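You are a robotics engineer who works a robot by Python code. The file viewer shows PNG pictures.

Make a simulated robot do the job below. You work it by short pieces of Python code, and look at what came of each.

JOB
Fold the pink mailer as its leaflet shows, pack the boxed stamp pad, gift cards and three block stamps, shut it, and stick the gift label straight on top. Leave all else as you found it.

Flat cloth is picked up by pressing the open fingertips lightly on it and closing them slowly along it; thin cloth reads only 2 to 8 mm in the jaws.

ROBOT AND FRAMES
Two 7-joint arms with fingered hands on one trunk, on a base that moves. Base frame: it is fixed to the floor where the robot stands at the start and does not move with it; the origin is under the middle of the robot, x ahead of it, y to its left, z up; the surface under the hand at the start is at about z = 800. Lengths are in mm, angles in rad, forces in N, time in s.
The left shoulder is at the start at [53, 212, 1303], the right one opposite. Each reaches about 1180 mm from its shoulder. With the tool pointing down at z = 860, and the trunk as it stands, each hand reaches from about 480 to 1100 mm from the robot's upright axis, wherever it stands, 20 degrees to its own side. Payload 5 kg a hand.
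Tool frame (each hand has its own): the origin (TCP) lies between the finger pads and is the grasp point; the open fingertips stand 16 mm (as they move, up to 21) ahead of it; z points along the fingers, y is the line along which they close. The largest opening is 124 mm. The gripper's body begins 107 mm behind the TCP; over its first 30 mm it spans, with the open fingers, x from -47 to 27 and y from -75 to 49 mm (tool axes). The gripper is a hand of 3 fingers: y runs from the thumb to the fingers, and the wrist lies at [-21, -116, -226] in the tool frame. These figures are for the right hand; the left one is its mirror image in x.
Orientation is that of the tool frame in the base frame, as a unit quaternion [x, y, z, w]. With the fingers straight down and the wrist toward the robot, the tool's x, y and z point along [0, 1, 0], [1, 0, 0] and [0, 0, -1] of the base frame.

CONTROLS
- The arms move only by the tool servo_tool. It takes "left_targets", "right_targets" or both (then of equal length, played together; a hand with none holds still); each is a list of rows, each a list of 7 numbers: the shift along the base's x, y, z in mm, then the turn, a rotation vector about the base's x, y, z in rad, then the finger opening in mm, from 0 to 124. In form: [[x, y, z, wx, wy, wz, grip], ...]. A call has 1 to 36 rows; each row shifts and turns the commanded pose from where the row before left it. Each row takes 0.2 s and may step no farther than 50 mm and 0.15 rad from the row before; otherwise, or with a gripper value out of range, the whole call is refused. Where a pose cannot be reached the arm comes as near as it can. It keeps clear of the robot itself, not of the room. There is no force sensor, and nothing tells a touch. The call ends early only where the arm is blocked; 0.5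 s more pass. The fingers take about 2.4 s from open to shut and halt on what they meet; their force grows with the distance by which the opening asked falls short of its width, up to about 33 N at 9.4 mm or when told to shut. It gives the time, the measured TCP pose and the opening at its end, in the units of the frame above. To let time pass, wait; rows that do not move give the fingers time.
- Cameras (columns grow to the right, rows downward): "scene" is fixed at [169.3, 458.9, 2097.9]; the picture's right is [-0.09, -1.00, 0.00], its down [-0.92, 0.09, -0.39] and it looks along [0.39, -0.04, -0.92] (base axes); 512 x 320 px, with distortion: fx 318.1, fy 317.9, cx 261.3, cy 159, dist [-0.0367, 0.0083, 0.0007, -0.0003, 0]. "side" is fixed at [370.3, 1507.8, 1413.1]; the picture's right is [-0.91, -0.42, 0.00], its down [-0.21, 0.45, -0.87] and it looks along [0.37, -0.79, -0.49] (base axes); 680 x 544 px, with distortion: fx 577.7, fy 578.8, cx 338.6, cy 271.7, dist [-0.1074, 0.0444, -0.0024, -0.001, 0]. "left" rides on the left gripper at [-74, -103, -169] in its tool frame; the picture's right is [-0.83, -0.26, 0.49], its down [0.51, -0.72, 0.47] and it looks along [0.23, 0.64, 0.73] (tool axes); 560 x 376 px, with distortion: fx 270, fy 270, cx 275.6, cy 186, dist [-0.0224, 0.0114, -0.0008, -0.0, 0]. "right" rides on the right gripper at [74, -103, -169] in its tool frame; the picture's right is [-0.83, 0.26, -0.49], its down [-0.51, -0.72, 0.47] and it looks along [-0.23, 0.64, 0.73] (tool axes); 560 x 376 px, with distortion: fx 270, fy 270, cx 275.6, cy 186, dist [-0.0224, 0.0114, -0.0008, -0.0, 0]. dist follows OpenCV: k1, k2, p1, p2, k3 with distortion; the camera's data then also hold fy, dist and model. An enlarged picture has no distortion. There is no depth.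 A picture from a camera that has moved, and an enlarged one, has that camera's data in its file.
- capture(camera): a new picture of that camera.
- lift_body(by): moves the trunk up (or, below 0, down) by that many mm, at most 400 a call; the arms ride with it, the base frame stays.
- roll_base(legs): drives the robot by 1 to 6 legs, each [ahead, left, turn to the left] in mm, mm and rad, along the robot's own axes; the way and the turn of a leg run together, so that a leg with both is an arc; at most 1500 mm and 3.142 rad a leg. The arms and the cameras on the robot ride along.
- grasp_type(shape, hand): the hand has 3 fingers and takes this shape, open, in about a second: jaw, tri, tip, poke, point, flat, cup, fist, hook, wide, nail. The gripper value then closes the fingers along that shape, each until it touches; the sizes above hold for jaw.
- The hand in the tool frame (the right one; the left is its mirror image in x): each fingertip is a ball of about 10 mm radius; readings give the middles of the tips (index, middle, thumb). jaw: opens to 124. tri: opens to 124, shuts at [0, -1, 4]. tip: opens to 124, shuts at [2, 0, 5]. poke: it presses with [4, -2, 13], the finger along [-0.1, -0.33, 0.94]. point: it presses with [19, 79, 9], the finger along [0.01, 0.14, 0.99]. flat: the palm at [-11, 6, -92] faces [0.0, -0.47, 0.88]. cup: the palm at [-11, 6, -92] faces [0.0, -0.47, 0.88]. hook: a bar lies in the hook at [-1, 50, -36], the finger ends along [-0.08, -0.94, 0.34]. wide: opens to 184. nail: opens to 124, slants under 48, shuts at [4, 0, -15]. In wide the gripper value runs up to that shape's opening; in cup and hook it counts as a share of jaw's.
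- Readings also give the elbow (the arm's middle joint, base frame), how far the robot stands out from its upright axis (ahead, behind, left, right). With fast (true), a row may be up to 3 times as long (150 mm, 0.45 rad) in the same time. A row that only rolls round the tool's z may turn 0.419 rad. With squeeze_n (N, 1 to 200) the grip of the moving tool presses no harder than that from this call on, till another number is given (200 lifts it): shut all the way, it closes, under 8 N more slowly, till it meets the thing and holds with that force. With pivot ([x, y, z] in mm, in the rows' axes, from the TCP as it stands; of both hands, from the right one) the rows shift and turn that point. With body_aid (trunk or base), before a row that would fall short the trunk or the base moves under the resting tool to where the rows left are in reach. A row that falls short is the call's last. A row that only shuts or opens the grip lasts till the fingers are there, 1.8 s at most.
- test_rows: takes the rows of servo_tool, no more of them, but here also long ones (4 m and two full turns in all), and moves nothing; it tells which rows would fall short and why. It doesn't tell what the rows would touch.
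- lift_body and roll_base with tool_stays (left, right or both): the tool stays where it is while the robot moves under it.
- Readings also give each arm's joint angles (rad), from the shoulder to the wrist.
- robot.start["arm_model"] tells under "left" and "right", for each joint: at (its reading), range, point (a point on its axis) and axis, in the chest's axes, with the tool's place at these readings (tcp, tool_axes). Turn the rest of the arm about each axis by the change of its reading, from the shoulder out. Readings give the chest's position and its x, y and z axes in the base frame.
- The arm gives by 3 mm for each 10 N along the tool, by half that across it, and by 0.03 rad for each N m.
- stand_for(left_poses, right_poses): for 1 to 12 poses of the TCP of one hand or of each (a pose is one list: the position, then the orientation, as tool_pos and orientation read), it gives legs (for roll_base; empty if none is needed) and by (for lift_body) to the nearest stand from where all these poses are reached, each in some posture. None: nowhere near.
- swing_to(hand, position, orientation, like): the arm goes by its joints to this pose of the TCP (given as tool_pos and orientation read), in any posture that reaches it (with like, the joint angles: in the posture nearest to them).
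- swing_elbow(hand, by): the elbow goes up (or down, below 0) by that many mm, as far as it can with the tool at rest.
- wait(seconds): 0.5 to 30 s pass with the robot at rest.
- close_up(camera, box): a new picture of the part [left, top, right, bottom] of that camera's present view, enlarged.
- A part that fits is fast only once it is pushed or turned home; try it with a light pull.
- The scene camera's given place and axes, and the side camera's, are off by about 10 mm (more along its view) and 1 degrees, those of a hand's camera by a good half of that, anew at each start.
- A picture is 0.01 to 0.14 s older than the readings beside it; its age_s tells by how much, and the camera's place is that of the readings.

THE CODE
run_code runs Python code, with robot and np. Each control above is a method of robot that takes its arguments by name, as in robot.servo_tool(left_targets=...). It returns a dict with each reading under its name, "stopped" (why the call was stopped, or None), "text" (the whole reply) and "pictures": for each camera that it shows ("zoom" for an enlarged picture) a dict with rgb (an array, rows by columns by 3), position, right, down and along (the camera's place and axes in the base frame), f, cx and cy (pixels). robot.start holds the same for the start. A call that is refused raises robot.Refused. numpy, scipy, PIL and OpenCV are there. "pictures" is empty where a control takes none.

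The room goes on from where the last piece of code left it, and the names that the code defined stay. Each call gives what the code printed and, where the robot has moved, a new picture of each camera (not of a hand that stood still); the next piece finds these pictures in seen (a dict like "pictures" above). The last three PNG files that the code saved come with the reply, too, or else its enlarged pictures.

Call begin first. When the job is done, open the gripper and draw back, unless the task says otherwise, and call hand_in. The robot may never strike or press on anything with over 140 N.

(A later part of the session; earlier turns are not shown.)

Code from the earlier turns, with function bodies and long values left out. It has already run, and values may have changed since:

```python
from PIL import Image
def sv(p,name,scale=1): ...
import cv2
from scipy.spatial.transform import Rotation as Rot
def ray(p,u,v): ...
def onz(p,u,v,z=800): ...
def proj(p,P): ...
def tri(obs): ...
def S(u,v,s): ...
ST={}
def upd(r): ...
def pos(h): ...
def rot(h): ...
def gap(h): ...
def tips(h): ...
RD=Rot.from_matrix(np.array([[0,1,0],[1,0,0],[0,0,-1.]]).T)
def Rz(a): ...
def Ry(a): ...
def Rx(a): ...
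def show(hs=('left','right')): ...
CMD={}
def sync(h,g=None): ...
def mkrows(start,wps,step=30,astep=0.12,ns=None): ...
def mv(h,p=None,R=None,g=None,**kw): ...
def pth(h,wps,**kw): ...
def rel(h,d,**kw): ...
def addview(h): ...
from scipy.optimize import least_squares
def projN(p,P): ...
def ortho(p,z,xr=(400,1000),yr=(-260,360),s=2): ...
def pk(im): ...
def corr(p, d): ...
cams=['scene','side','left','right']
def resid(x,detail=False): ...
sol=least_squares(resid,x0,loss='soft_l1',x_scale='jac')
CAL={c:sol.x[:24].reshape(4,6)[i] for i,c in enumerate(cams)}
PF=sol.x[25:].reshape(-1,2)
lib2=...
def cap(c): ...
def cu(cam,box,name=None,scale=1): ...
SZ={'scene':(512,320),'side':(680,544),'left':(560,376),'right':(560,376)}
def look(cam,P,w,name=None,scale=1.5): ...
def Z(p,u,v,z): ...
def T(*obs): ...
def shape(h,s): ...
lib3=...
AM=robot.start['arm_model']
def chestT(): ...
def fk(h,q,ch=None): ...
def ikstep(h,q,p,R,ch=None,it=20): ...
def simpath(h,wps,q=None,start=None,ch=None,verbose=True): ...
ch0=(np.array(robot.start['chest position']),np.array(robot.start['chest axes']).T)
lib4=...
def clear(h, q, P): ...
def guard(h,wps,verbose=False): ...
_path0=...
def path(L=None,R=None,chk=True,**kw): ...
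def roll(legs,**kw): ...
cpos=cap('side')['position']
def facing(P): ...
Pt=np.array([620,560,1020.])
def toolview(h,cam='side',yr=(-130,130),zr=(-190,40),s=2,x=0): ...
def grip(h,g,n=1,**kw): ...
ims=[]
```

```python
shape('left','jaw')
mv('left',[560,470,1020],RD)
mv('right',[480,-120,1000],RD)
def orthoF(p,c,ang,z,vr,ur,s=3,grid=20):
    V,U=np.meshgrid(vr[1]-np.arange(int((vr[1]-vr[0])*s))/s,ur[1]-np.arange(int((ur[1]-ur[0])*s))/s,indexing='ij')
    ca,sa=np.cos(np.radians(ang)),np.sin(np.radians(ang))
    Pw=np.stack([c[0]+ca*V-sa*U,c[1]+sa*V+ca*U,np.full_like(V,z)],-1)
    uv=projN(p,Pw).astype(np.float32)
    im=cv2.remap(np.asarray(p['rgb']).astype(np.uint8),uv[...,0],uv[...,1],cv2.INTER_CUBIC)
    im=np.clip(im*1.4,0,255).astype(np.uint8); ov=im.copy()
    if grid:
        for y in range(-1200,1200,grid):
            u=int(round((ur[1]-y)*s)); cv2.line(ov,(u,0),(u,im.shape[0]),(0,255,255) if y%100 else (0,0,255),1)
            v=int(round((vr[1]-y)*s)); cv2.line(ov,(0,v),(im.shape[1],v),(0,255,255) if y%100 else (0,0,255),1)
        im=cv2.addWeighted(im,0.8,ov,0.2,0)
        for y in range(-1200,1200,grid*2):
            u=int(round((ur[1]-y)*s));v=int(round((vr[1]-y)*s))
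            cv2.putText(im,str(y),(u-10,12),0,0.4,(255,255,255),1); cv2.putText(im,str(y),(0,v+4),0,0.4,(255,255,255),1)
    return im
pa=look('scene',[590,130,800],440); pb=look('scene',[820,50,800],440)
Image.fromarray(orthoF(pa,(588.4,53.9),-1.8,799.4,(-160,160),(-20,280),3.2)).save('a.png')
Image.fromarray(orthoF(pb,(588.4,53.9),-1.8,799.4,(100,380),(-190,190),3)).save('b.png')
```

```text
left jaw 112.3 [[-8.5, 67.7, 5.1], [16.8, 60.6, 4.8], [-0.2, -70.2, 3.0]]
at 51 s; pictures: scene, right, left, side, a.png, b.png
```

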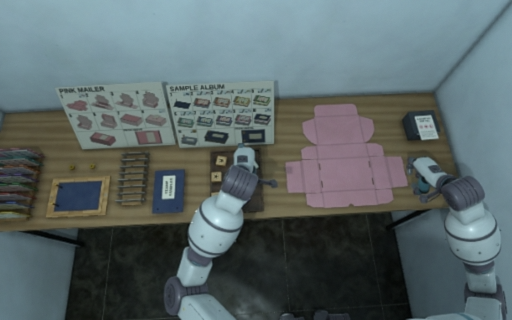

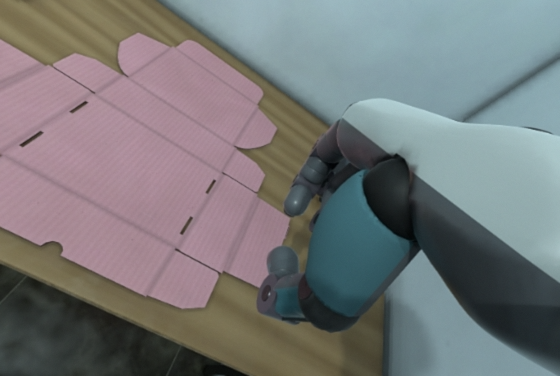

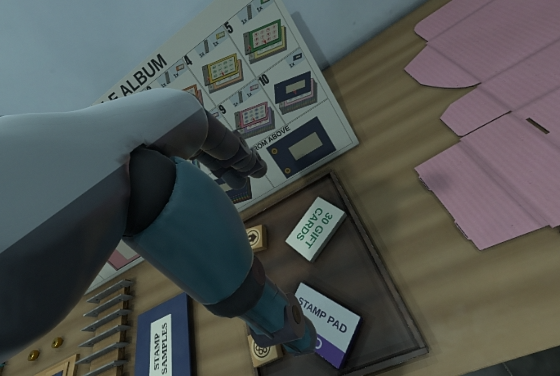

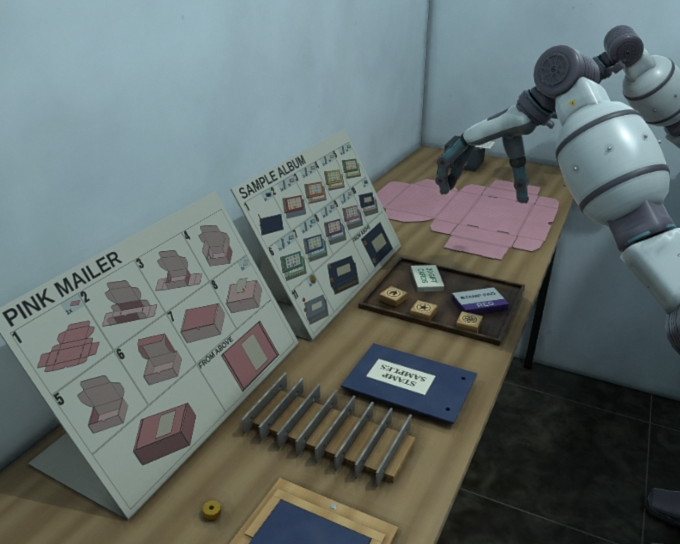

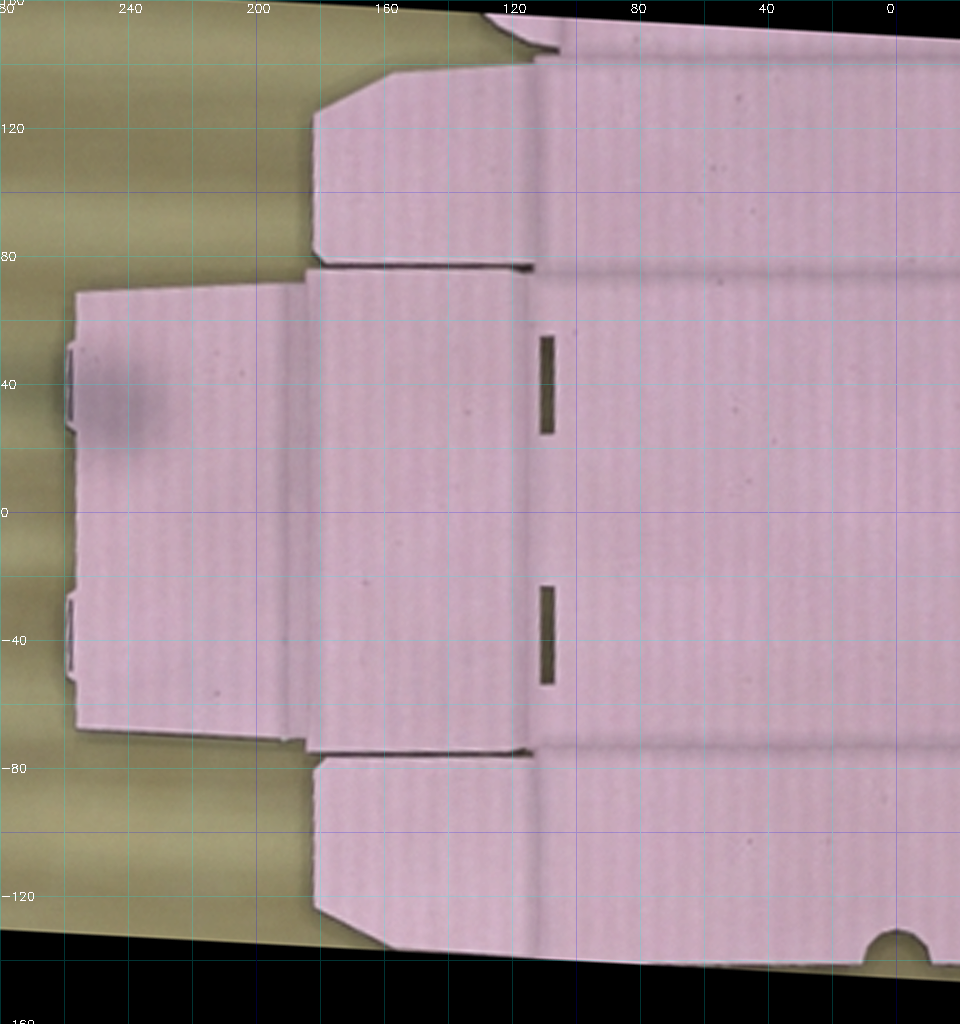

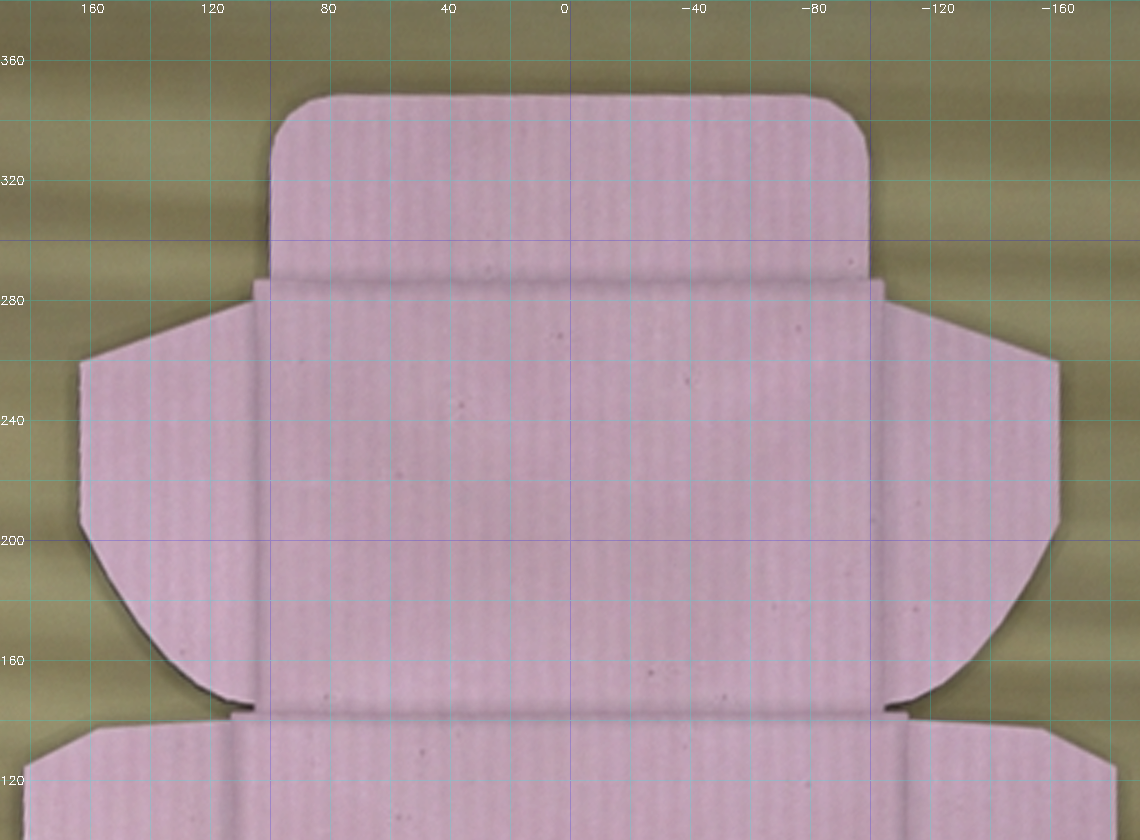

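```python
lib5=r'''
def mir(P): return [(v,-u) for v,u in P]
def mirv(P): return [(-v,u) for v,u in P]
earB=[(77,112.7),(139.5,112.7),(137,158),(124,182),(81,182),(77,178)]
lfl=[(144.5,104.7),(279,104.7),(258.5,163),(205,163),(181,150),(160,135),(149,120)]
inn=[(-71.5,191),(71.5,191),(68.3,256.3),(-68.3,256.3)]
# name: parent, hinge point (v,u), outward direction (v,u), outline
PAN={'base':(None,None,None,[(-74,-116),(74,-116),(74,116),(-74,116)]),
'F':('base',(-74,0),(-1,0),[(-74,-112.7),(-74,112.7),(-142,112.7),(-142,11),(-131,0),(-142,-11),(-142,-112.7)]),
'B':('base',(74,0),(1,0),[(74,-112.7),(74,112.7),(141,112.7),(141,-112.7)]),
'eFL':('F',(0,112.7),(0,1),mirv(earB)),'eFR':('F',(0,-112.7),(0,-1),mir(mirv(earB))),
'eBL':('B',(0,112.7),(0,1),earB),'eBR':('B',(0,-112.7),(0,-1),mir(earB)),
'oL':('base',(0,116),(0,1),[(-75,116),(75,116),(75,184),(-75,184)]),'oR':('base',(0,-116),(0,-1),mir([(-75,116),(75,116),(75,184),(-75,184)])),
'rL':('oL',(0,184),(0,1),[(-71.5,184),(71.5,184),(71.5,191),(-71.5,191)]),'rR':('oR',(0,-184),(0,-1),mir([(-71.5,184),(71.5,184),(71.5,191),(-71.5,191)])),
'iL':('rL',(0,191),(0,1),inn),'iR':('rR',(0,-191),(0,-1),mir(inn)),
'lid':('B',(141,0),(1,0),[(141,-105),(141,105),(286,105),(286,-105)]),
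'fL':('lid',(0,104.7),(0,1),lfl),'fR':('lid',(0,-104.7),(0,-1),mir(lfl)),
'tuck':('lid',(286,0),(1,0),[(286,-100),(286,100),(326,100),(341,93.5),(347.5,78),(347.5,-78),(341,-93.5),(326,-100)])}
def panT(n,B):
    if n=='base':
        return (Rz(B['ang'])*Rx(B.get('rx',0))*Ry(B.get('ry',0))).as_matrix(),np.array([B['x'],B['y'],B['z']])
    par,hp,od,_=PAN[n]; Rp,tp=panT(par,B)
    ax=np.cross([od[0],od[1],0],[0,0,1.]); Rr=Rot.from_rotvec(ax*np.radians(B.get(n,0))).as_matrix(); hp=np.array([hp[0],hp[1],0.])
    return Rp@Rr,Rp@(hp-Rr@hp)+tp
def PP(n,v,u,w=0,B=None,**kw):
    B=dict(B or BX); B.update(kw); Rr,t=panT(n,B); return Rr@np.array([v,u,w],float)+t
def W(v,u,w=0): return PP('base',v,u,w)
def toB(P):
    Rr,t=panT('base',BX); return (np.array(P)-t)@Rr
def RB(R=None): return Rz(BX['ang'])*(R if R is not None else RD)
def outline(n,B=None):
    Rr,t=panT(n,B or BX); return np.array([Rr@np.array([v,u,0.])+t for v,u in PAN[n][3]])
def overlay(p,name,B=None,names=None,s=None,gain=1.3):
    s=s or p.get('s',1.5)
    im=cv2.resize(np.asarray(p['rgb']).astype(np.uint8),None,fx=s,fy=s,interpolation=cv2.INTER_CUBIC); im=np.clip(im*gain,0,255).astype(np.uint8); ov=im.copy()
    for n in names or PAN:
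        uv=(projN(p,outline(n,B))+0.5)*s-0.5
        if np.abs(uv).max()<9000: cv2.polylines(ov,[np.round(uv*8).astype(np.int32)],True,(0,255,0),1,cv2.LINE_AA,3)
    im=cv2.addWeighted(im,0.45,ov,0.55,0); p['s']=s
    if name: Image.fromarray(im).save(name)
    return im
def fit(obs,free,B=None,apply=True,prior=None):
    # obs: (picture,u,v,panel,v,u)
    B=dict(B or BX); x0=np.array([B.get(k,0) for k in free],float)
    def f(x):
        b=dict(B); b.update(dict(zip(free,x))); r=[]
        for p,u,v,n,pv,pu in obs:
            P=PP(n,pv,pu,B=b); r+=list((projN(p,P[None])[0]-S(u,v,p.get('s',1)))*np.linalg.norm(P-p['position'])/p['f'])
        return np.r_[r,(x-x0)*0.003]
    s=least_squares(f,x0); print({k:round(float(v),1) for k,v in zip(free,s.x)},'res',np.round(s.fun[:2*len(obs)],1))
    if apply: BX.update(dict(zip(free,map(float,s.x))))
    return s.x
'''
open('lib5.py','w').write(lib5); exec(lib5)
BX={'x':589.3,'y':54.2,'z':799.4,'ang':-1.8}
mv('right',[470,-130,960],RD)
RH=RB(Rz(-60)*RD)
guard('left',[(W(35,55,120),RH),(W(35,55,20),RH)],True)
mv('left',W(35,55,120),RH,50)
mv('left',W(35,55,26),RH,50)
for k in range(7):
    rel('left',[0,0,-2]); print(CMD['left'][0][2].round(1),pos('left'),ST['left_fingertips'],gap('left'))
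    if pos('left')[2]-CMD['left'][0][2]>2.2: break
```

```text
left -> [626.01 108.07 919.4 ] q [ 1.11  0.21 -0.73  1.61  0.84 -1.39 -0.23] elb [296. 506. 977.] wr [ 590.  220. 1145.] err 0.0
left -> [626.01 108.07 819.4 ] q [ 1.02  0.21 -0.77  1.51  0.8  -1.24 -0.32] elb [265. 505. 947.] wr [ 590.  220. 1045.] err 0.0
{'wall': 580, 'back': 327, 'table': 118} 0.0013899603241915956
  err left [-0.61 -2.07  1.8 ] [ 0.    0.   -0.01]
  err left [ 2.49  1.63 -0.9 ] [-0.  0. -0.]
823.4 [628.2 108.8 823.7] [[-9.3, 34.5, 5.6], [16.6, 35.3, 5.3], [1.4, -35.3, 3.7]] 49.7
  err left [2.19 0.03 1.8 ] [-0. -0. -0.]
821.4 [628.2 108.1 823.2] [[-9.3, 34.5, 5.6], [16.6, 35.3, 5.3], [1.4, -35.3, 3.7]] 49.7
819.4 [627.3 107.3 819.7] [[-9.3, 34.5, 5.6], [16.6, 35.3, 5.3], [1.4, -35.3, 3.7]] 49.7
  err left [2.29 0.53 2.1 ] [-0. -0. -0.]
817.4 [628.3 108.6 819.5] [[-8.6, 35.0, 4.6], [16.6, 35.3, 5.3], [1.4, -35.3, 3.7]] 50.0
  err left [2.19 0.73 4.  ] [-0. -0. -0.]
815.4 [628.2 108.8 819.4] [[-8.6, 35.0, 4.6], [16.6, 35.3, 5.3], [1.4, -35.3, 3.7]] 49.9
at 61 s; pictures: scene, right, left, side
```

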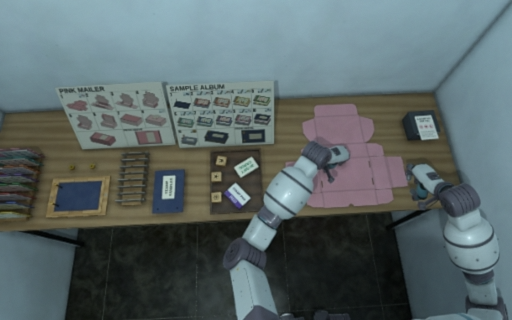

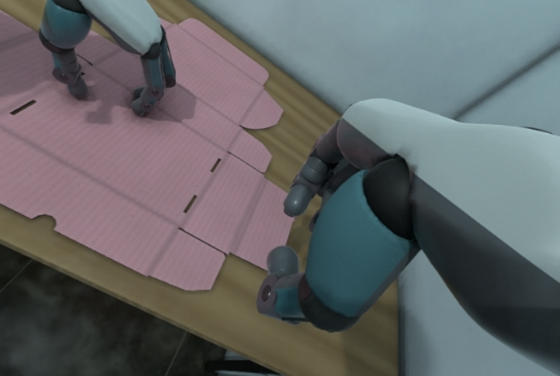

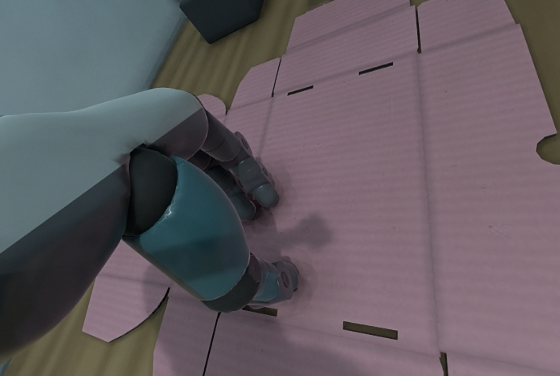

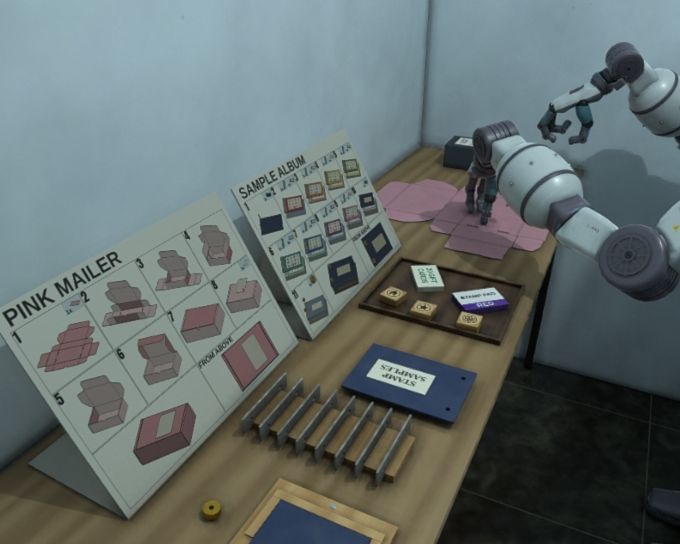

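```python
def resid2(x): return np.r_[resid(x),(x[24]-802)/0.05]
sol=least_squares(resid2,np.r_[sol.x[:24],802,sol.x[25:]],loss='soft_l1',x_scale='jac',f_scale=3)
CAL={c:sol.x[:24].reshape(4,6)[i] for i,c in enumerate(cams)}
for c in cams: print(c,CAL[c][:3],np.degrees(CAL[c][3:]))
PF2=sol.x[25:].reshape(-1,2); print(sol.x[24],(PF2-PF)[[28,38,25,31]])
BX['z']=802; BX['x']+=float((PF2-PF)[[28,38,25,31],0].mean()); BX['y']+=float((PF2-PF)[[28,38,25,31],1].mean())
lib6=r'''
# joints (y,z): thumb MCP, IP, tip ; index PIP, DIP, tip ; middle PIP, DIP, tip
HJ={'jaw':{124:[(-51,-62),(-64,-22),(-72,2.5),(52,-44),(63,-15),(71,4),(78,-49),(80,-12),(71,4.5)],
 60:[(-51,-62),(-48,-22),(-41,3),(48,-42),(46,-12),(40,4.6),(68,-42),(56,-8),(39,5)],
 0:[(-32,-61),(-15,-22),(-8,2),(28,-38),(17,-15),(8,4.6),(42,-36),(21,-6),(6,3)]},
'poke':{0:[(-52,-61),(-22,-32),(0,-44),(22,-44),(11,-14),(8,6),(43,-36),(6,-33),(-4,-51)]},
'nail':{124:[(-51,-62),(-64,-22),(-72,2.5),(52,-44),(63,-15),(71,4),(39,-36),(2,-38),(-5,-57)],
 70:[(-55,-62),(-54,-22),(-45,2),(55,-45),(52,-15),(45,4),(39,-36),(2,-38),(-5,-57)],
 47:[(-55,-62),(-58,-22),(-33,-17),(63,-52),(49,-21),(32,-15),(39,-36),(2,-38),(-5,-57)],
 0:[(-47,-63),(-32,-22),(-8,-17),(45,-44),(22,-19),(6,-15),(39,-36),(2,-38),(-5,-57)]},
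'tip':{124:[(-51,-62),(-64,-22),(-72,2.5),(52,-44),(63,-15),(71,4),(39,-36),(2,-38),(-5,-57)],
 60:[(-51,-62),(-48,-22),(-41,3),(48,-42),(46,-12),(40,4.6),(39,-36),(2,-38),(-5,-57)],
 0:[(-32,-61),(-15,-22),(-8,2),(28,-38),(17,-15),(8,4.6),(39,-36),(2,-38),(-5,-57)]},
'point':{0:[(-52,-61),(-22,-32),(0,-44),(60,-52),(72,-22),(78,-1),(43,-36),(6,-33),(-4,-51)]}}
XT={'jaw':(0,9,-16),'poke':(15,3,-13),'nail':(3,3,-13),'tip':(2,2,-13),'point':(15,19,-13)}
def hsph(h,p=None,R=None,sh=None,g=None):
    p=pos(h) if p is None else np.array(p); R=rot(h) if R is None else R; sh=sh or ST[h+'_shape']; g=gap(h) if g is None else g
    ks=sorted(HJ[sh]); A=np.array([HJ[sh][k] for k in ks],float)
    J=np.array([[np.interp(g,ks,A[:,i,j]) for j in range(2)] for i in range(9)]); xt,xi,xm=XT[sh]
    o=[]
    def caps(a,b,ra,rb,n,nm):
        for f in np.linspace(0,1,n): o.append((np.array(a)*(1-f)+np.array(b)*f,ra*(1-f)+rb*f,nm))
    caps((14,-37,-110),(12,*J[0]),21,14,5,'thumb0');caps((12,*J[0]),((xt+8)/2,*J[1]),12,12,5,'thumb1');caps(((xt+8)/2,*J[1]),(xt,*J[2]),11,10,4,'thumb2')
    caps((14,36,-93),((14+xi)/2,*J[3]),12,11,6,'index0');caps(((14+xi)/2,*J[3]),(xi+1,*J[4]),11,10.5,4,'index1');caps((xi+1,*J[4]),(xi,*J[5]),10.5,9.5,3,'index2')
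    caps((-18,42,-96),(xm-2,*J[6]),12,12,6,'mid0');caps((xm-2,*J[6]),(xm,*J[7]),12,11,5,'mid1');caps((xm,*J[7]),(xm,*J[8]),11,9.5,3,'mid2')
    for x in(-20,10): caps((x,-60,-142),(x,25,-104),25,18,7,'palm')
    caps((-22,-70,-165),(-22,-90,-192),38,42,2,'wrist'); caps((-52,-115,-227),(8,-115,-227),50,50,3,'wrist')
    caps((10,-100,-185),(74,-103,-172),10,10,5,'stalk'); o.append((np.array([78,-108,-177.]),24,'cam'))
    Pq=np.array([a[0] for a in o],float)
    if h=='left': Pq[:,0]*=-1
    return p+R.apply(Pq),np.array([a[1] for a in o],float),[a[2] for a in o]
def armsph(h,q=None):
    P=fk(h,ST[h+'_joint angles'] if q is None else q)[2]
    L=((0,88),(0.3,60),(0.5,78),(0.7,72),(0.87,55))
    return np.array([P[3]+(P[5]-P[3])*f for f,r in L]),np.array([r for f,r in L],float),['arm']*len(L)
def cat(a,b): return np.r_[a[0],b[0]],np.r_[a[1],b[1]],a[2]+b[2]
def hh(a,b):
    D=np.linalg.norm(a[0][:,None]-b[0][None],axis=2)-a[1][:,None]-b[1][None]; i,j=np.unravel_index(D.argmin(),D.shape)
    return round(D.min()),a[2][i],b[2][j]
def pandist(sp,n,B=None):
    Rr,t=panT(n,B or BX); Q=(sp[0]-t)@Rr; Q[:,2]+=1; poly=np.array(PAN[n][3],np.float32)
    d=np.array([np.hypot(max(0,-cv2.pointPolygonTest(poly,(float(q[0]),float(q[1])),True)),q[2]) for q in Q])-sp[1]-1
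    return round(d.min(),1),sp[2][d.argmin()]
def near(sp,B=None,thr=8):
    o={n:pandist(sp,n,B) for n in PAN}; o={n:(float(v[0]),v[1]) for n,v in o.items() if v[0]<thr}
    tb=sp[0][:,2]-sp[1]-800
    if tb.min()<thr: o['table']=(round(float(tb.min()),1),sp[2][tb.argmin()])
    return o
def other(h): return 'left' if h=='right' else 'right'
def plan(h,wps,B=None,sh=None,g=None,q=None,osp=None,thr=8):
    osp=osp or cat(hsph(other(h)),armsph(other(h))); g=CMD[h][2] if g is None else g
    q=np.array(ST[h+'_joint angles'] if q is None else q); R=CMD[h][1]
    for i,w in enumerate(wps):
        R=w[1] if w[1] is not None else R
        if len(w)>2 and w[2] is not None: g=w[2]
        o=simpath(h,[(w[0],R)],q=q,verbose=False); q,P,e=o[-1]; e=max(a[2] for a in o)
        sp=hsph(h,w[0],R,sh,g); c=clear(h,q,P)
        print(i,np.round(w[0]),'q',np.round(q,1),'e',round(e),'clr',round(min(c.values())),'hh',hh(cat(sp,armsph(h,q)),osp),near(sp,B[i] if isinstance(B,list) else B,thr))
    return q
def at(R,P,off): return np.array(P,float)-R.apply(off)
'''
open('lib6.py','w').write(lib6); exec(lib6)
Rn=RB(Ry(-3)*RD); TH=np.array([2.9,-26.1,-17.1])
wps=[(at(Rn,W(-158,-70,60),TH),Rn,30),(at(Rn,W(-158,-70,15),TH),Rn,30)]
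plan('right',wps+[(at(Rn,W(-50,-70,50),TH),Rn,30)])
pth('right',wps); show(['right']); print(ST['right_fingertips'])
pa=look('left',W(-150,-70,0),120,'a.png'); pb=look('right',W(-150,-70,0),100,'b.png')
```

```text
scene [8.92 3.55 5.88] [-0.69 -0.37 -0.34]
side [-0.51 -2.01 -0.33] [ 0.27 -0.4  -0.14]
left [2.79 5.82 2.29] [-1.06  0.35  0.61]
right [-0.81  2.44 -1.97] [ 0.35 -0.2   0.31]
801.9890305171588 [[-0.07  0.09]
 [-0.03  0.21]
 [-0.12  0.07]
 [-0.02  0.29]]
0 [456. -14. 846.] q [ 0.3  0.5 -0.2  2.3  0.2 -1.5  0.5] e 0 clr 128 hh (123, 'index0', 'index0') {}
1 [456. -14. 801.] q [ 0.3  0.5 -0.2  2.2  0.2 -1.4  0.5] e 0 clr 133 hh (126, 'index0', 'index0') {'F': (6.0, 'index2'), 'table': (7.0, 'thumb2')}
2 [564. -18. 836.] q [ 0.5  0.4 -0.2  2.   0.2 -1.4  0.4] e 0 clr 149 hh (58, 'index0', 'index0') {}
right p [456.1 -15.7 800.3] y [ 1.   -0.03  0.06] z [ 0.06  0.   -1.  ] gap 29.9 nail elb [ -56.7 -207.5  876.7] q [ 0.26  0.48 -0.19  2.23  0.17 -1.35  0.47]
t 63.2 out [788.0, 260.0, 375.0, 512.0] base [-98.1, 221.7, 0.004] chest [-64.4, 218.6, 1311.6]
[[4.3, 25.6, -14.1], [-12.8, -4.3, -55.1], [3.5, -25.0, -16.7]]
at 63 s; pictures: scene, right, side, a.png, b.png
```

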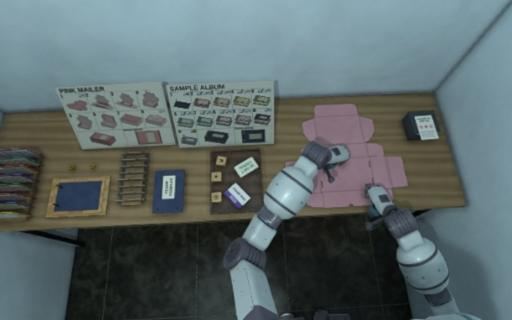

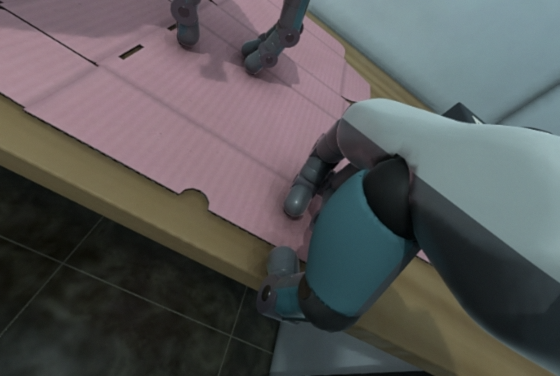

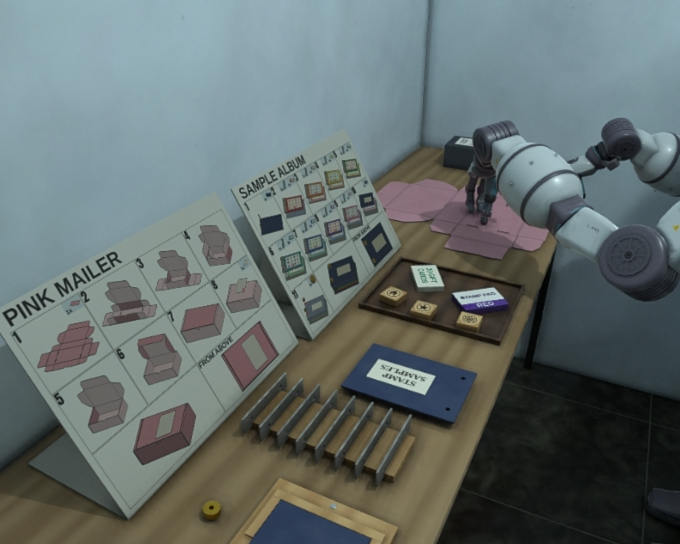

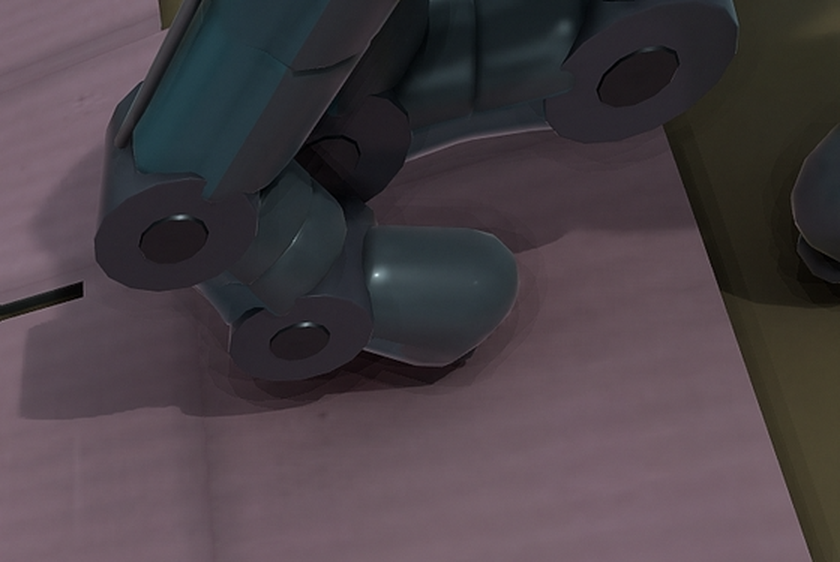

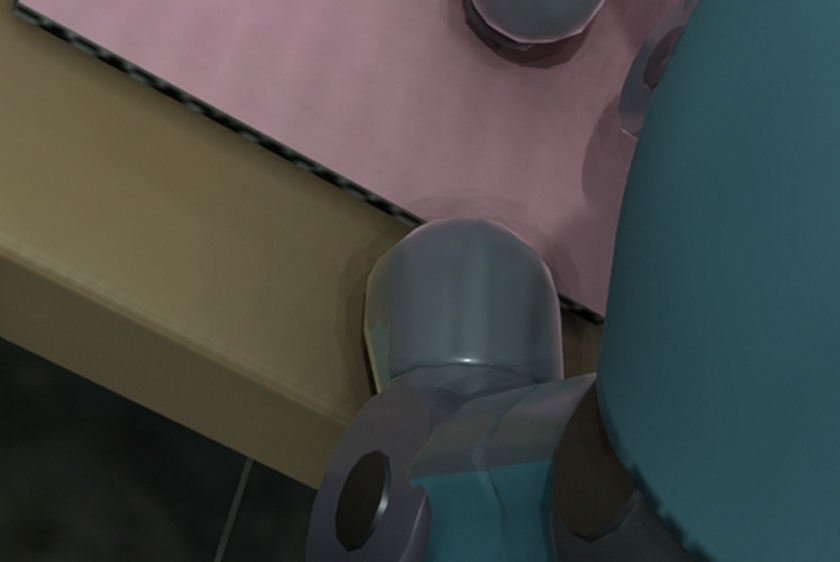

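```python
def rd(h): print(CMD[h][0].round(1),pos(h),(rot(h)*CMD[h][1].inv()).as_rotvec().round(3).tolist(),ST[h+'_fingertips'],gap(h))
for k in range(4):
    rel('right',[0,0,-1.5]); rd('right')
pa=look('left',W(-150,-70,0),120,'a.png')
```

```text
[456.  -14.4 799.8] [456.6 -15.3 798.8] [0.005, -0.003, -0.001] [[4.3, 25.6, -14.1], [-12.8, -4.3, -55.1], [3.5, -25.0, -16.7]] 29.9
[456.  -14.4 798.3] [457.1 -15.3 797.5] [0.005, -0.003, -0.001] [[5.5, 24.2, -13.6], [-12.8, -4.3, -55.1], [3.5, -25.0, -16.7]] 30.3
[456.  -14.4 796.8] [457.7 -15.5 796.4] [0.005, -0.003, -0.001] [[5.1, 25.1, -15.3], [-12.8, -4.3, -55.1], [3.5, -25.0, -16.7]] 30.4
[456.  -14.4 795.3] [457.7 -15.4 796.2] [0.005, -0.006, -0.001] [[4.1, 24.8, -14.6], [-12.8, -4.3, -55.1], [3.5, -25.0, -16.7]] 30.2
at 65 s; pictures: scene, right, side, a.png
```

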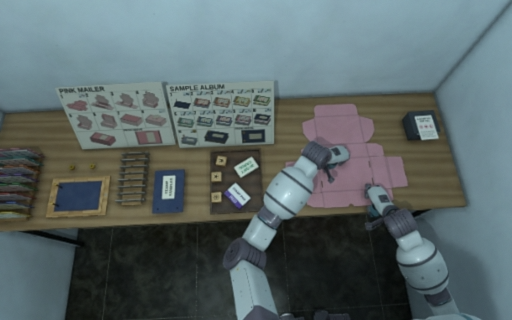

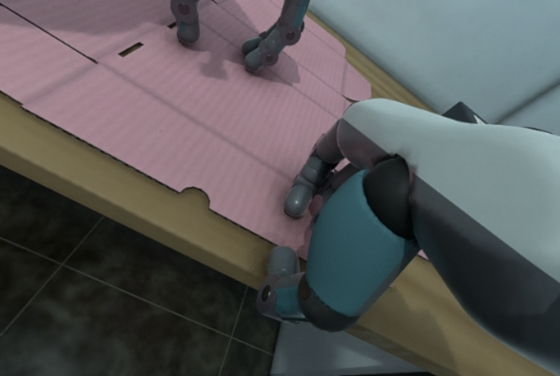

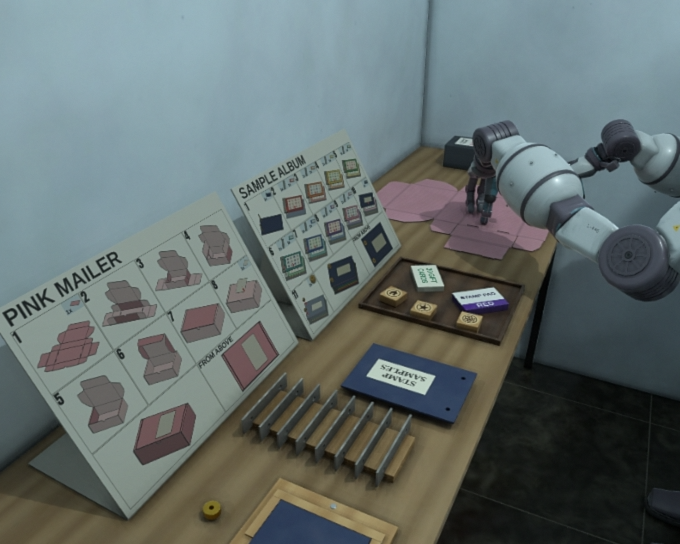

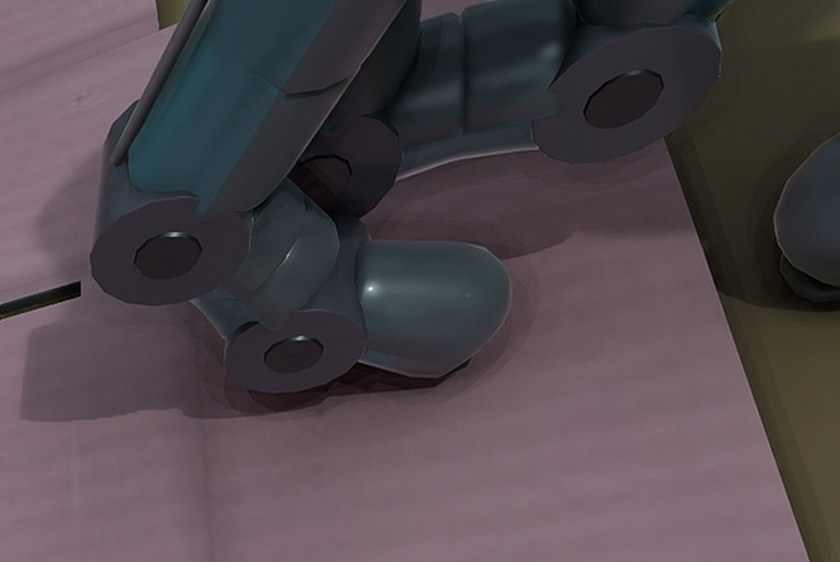

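```python
NT=np.array([3.5,-19,-5.5])  # thumb nail tip at gap 30
Rn=RB(Ry(-7)*RD)
mv('right',at(Rn,W(-152,-70,0),NT),Rn); rd('right')
mv('right',at(Rn,W(-152,-70,-2.7),NT),Rn); rd('right')
mv('right',at(Rn,W(-139,-70,-2.7),NT),Rn,step=3); rd('right')
pa=look('left',W(-150,-70,0),120,'a.png')
def arc(n,v,u,w,angs,**kw): return [PP(n,v,u,w,**{kw.get('key',n):a}) for a in angs]
pth('right',[(at(Rn,P,NT),Rn,None) for P in arc('F',-139,-70,-2.7,[3,6,10,15])]); rd('right')
pb=look('left',W(-140,-50,10),170,'b.png')
```

```text
[454.5 -14.9 798.9] [454.5 -16.2 798.6] [0.002, 0.0, -0.002] [[3.1, 25.5, -14.3], [-12.8, -4.3, -55.1], [3.5, -25.0, -16.7]] 29.6
  err right [ 0.38 -1.26  2.54] [ 0.  0. -0.]
[454.5 -14.9 796.2] [454.9 -16.2 798.7] [0.002, 0.0, -0.002] [[4.4, 25.6, -15.1], [-12.8, -4.3, -55.1], [3.1, -26.1, -16.9]] 30.9
[467.5 -15.3 796.2] [467.5 -16.2 798.3] [0.003, 0.005, -0.001] [[4.4, 25.6, -15.1], [-12.8, -4.3, -55.1], [2.9, -27.5, -15.6]] 31.1
[469.  -15.4 813.1] [469.4 -16.2 813.5] [0.001, 0.002, -0.004] [[4.4, 25.6, -15.1], [-12.8, -4.3, -55.1], [3.0, -25.9, -15.4]] 30.4
at 69 s; pictures: scene, right, side, a.png, b.png
```

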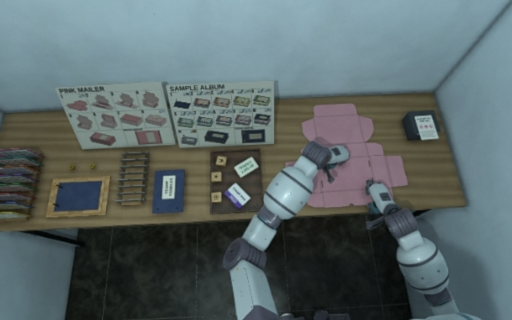

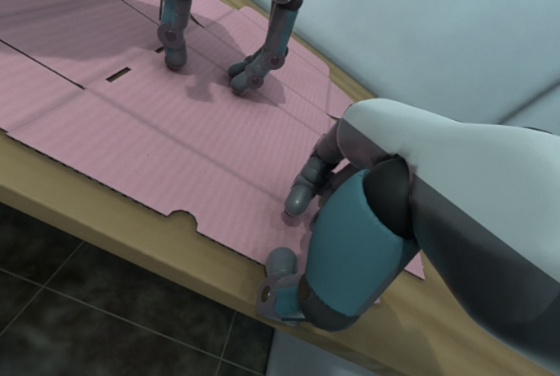

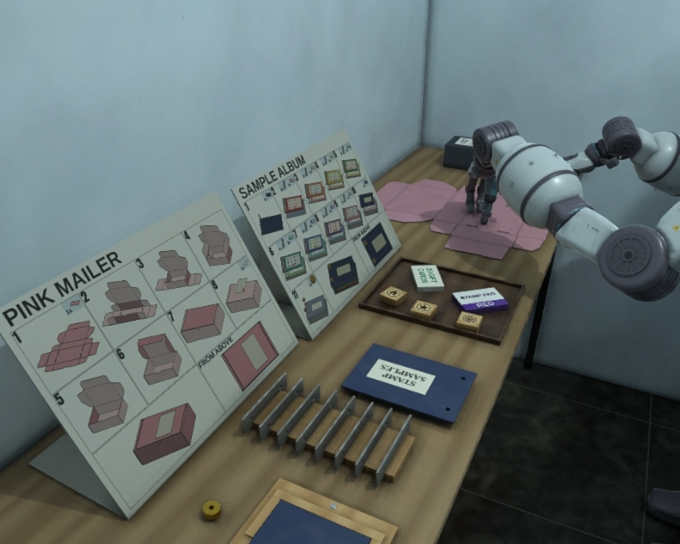

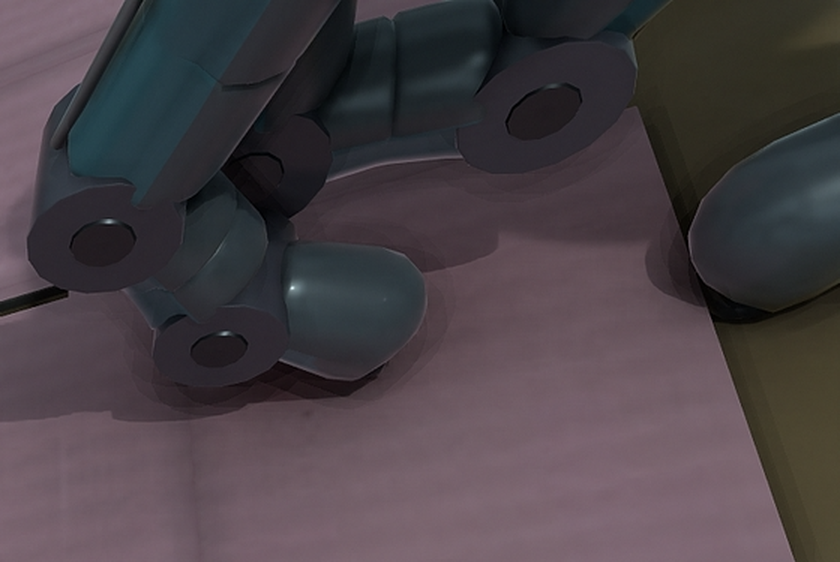

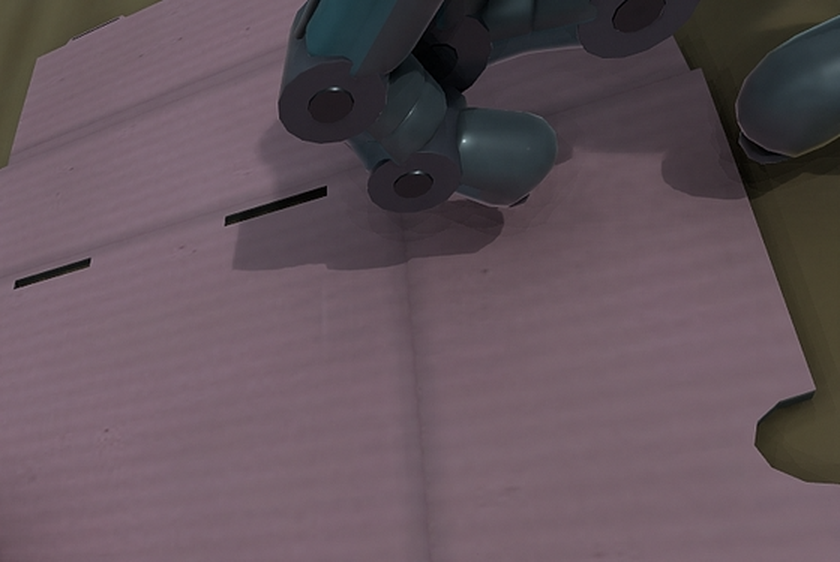

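```python
pl=cap('left'); overlay(pl,'a.png',s=2)
pb=look('left',tips('right')[2],50,'b.png')
pc=look('scene',W(0,0,0),560); overlay(pc,'c.png',s=2)
```

```text
at 69 s; pictures: a.png, b.png, c.png
```

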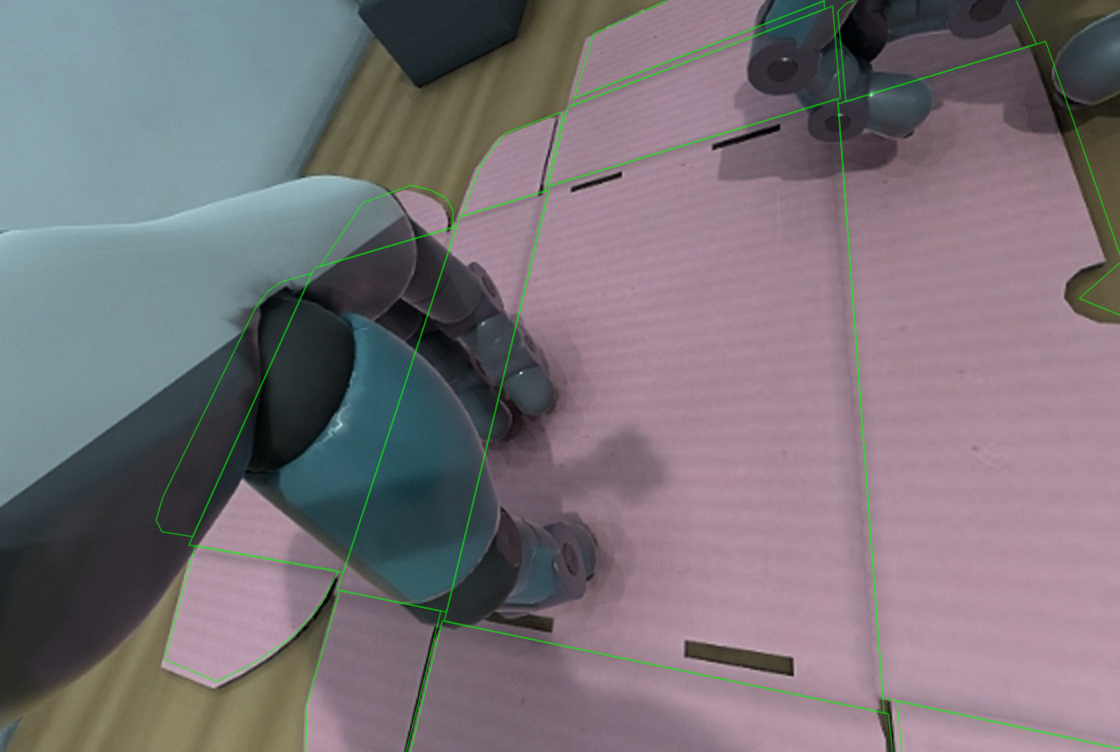

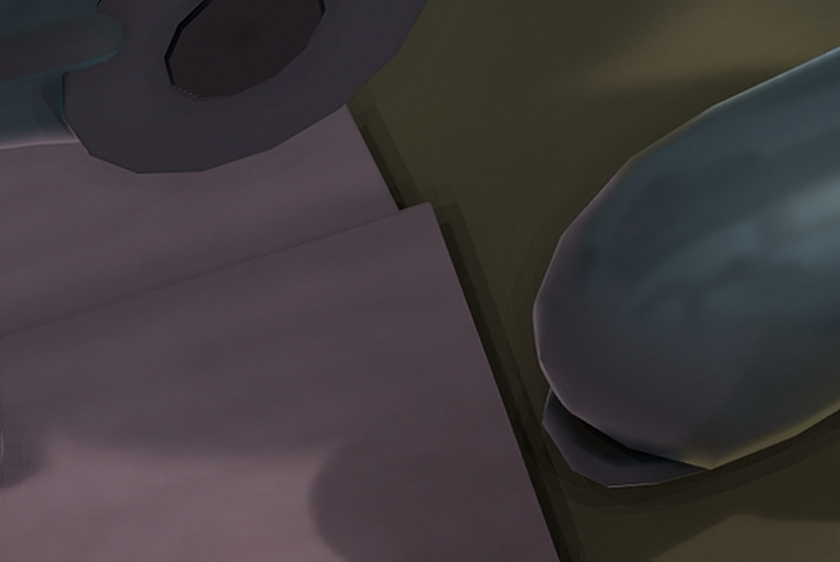

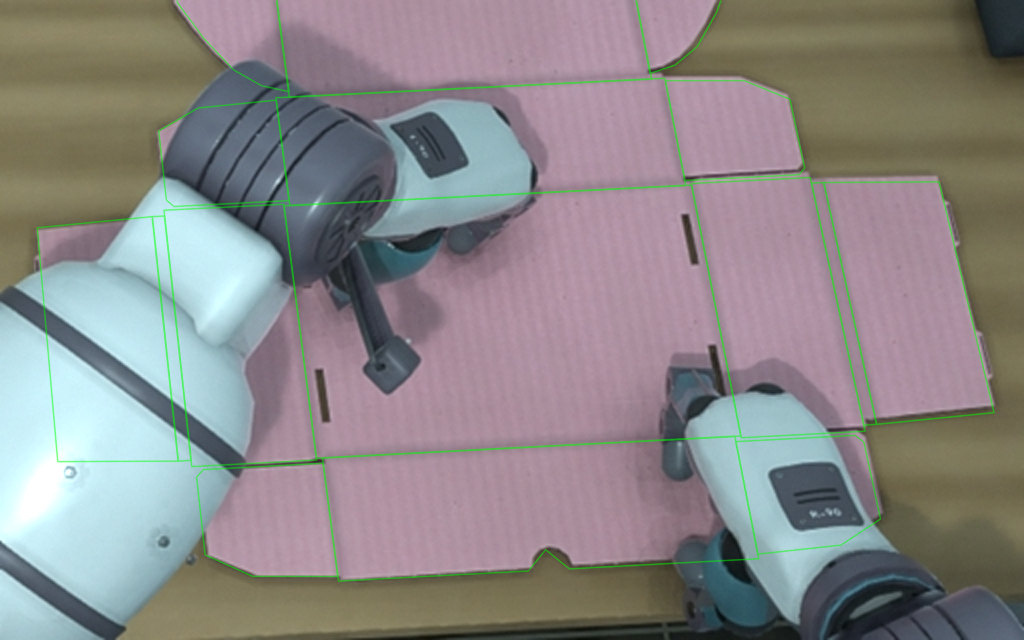

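```python
fit([(pl,571,189,'base',54.5,-109),(pl,621,175,'base',24,-109),(pl,713,145,'base',-24,-109),(pl,779,128,'base',-54.5,-109),(pl,685,649,'base',-24,109),(pl,793,666,'base',-54.5,109)],['x','y','ang'],apply=False)
fit([(pc,685,214,'base',54.5,-109),(pc,694,264,'base',24,-109),(pc,712,346,'base',-24,-109),(pc,320,369,'base',-24,109),(pc,326,421,'base',-54.5,109),(pc,938,177,'iR',68.3,-256.3),(pc,993,409,'iR',-68.3,-256.3),(pc,38,228,'iL',68.3,256.3)],['x','y','ang'])
mv('right',at(Rn,W(-156,-45,15),NT),Rn)
rel('left',[0,0,20])
RH=RB(Rz(-70)*RD*Rx(1.5))
print(RH.apply([0,1,0]))
if RH.apply([0,1,0])[2]<0: RH=RB(Rz(-70)*RD*Rx(-1.5))
mv('left',W(35,35,35),RH,100); grip('left',100)
mv('left',W(35,35,18),RH,100); rd('left')
mv('left',W(35,35,14),RH,100); rd('left')
mv('left',W(35,35,10),RH,100); rd('left')
Rn=RB(Ry(-5)*RD)
mv('right',at(Rn,W(-152,-45,-2.2),NT),Rn); rd('right')
mv('right',at(Rn,W(-137,-45,-2.2),NT),Rn,step=3); rd('right')
pa=look('left',W(-142,-45,0),60,'a.png')
pth('right',[(at(Rn,P,NT),Rn,None) for P in arc('F',-137,-45,-2.2,[1,2,3,5,8])]); rd('right')
pb=look('left',W(-140,-45,10),120,'b.png')
```

```text
{'x': 592.1, 'y': 55.2, 'ang': -1.2} res [-0.3  0.3 -0.  -0.4 -0.2  1.   0.6 -0.7  0.  -0.3 -0.1  0.2]
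{'x': 590.4, 'y': 53.7, 'ang': -1.5} res [ 0.   0.2  0.7  0.5 -0.3  0.  -0.8 -0.3 -0.1  0.3  0.1  0.2  0.7 -0.8 -0.4 -0.2]
[ 0.32 -0.95 -0.03]
  err left [2.54 0.02 1.1 ] [0. 0. 0.]
[626.3  87.8 820. ] [628.8  87.8 821.1] [0.003, 0.003, 0.0] [[-7.7, 60.6, 4.7], [16.3, 59.9, 4.8], [0.4, -60.9, 3.8]] 101.1
  err left [1.84 0.62 2.3 ] [0. 0. 0.]
[626.3  87.8 816. ] [628.1  88.4 818.3] [0.004, 0.001, 0.0] [[-7.7, 60.6, 4.7], [16.3, 59.9, 4.8], [0.4, -60.9, 3.8]] 101.1
  err left [1.94 0.02 5.5 ] [ 0.01 -0.    0.  ]
[626.3  87.8 812. ] [628.2  87.8 817.5] [0.008, -0.002, 0.002] [[-7.7, 60.6, 4.7], [16.3, 59.9, 4.8], [1.2, -62.4, 3.0]] 100.3
[456.5   8.7 796. ] [456.4   7.1 796. ] [0.003, -0.005, -0.005] [[4.4, 25.6, -15.1], [-12.8, -4.3, -55.1], [3.3, -25.8, -16.8]] 31.0
[471.5   8.3 796. ] [471.    7.4 797.5] [0.006, -0.002, -0.003] [[3.8, 26.0, -13.7], [-12.8, -4.3, -55.1], [1.7, -27.2, -16.0]] 30.5
[471.8   8.3 804.8] [472.1   7.3 804.3] [0.003, -0.005, -0.005] [[3.8, 26.0, -13.7], [-12.8, -4.3, -55.1], [2.6, -24.8, -17.6]] 30.2
at 78 s; pictures: scene, right, left, side, a.png, b.png
```

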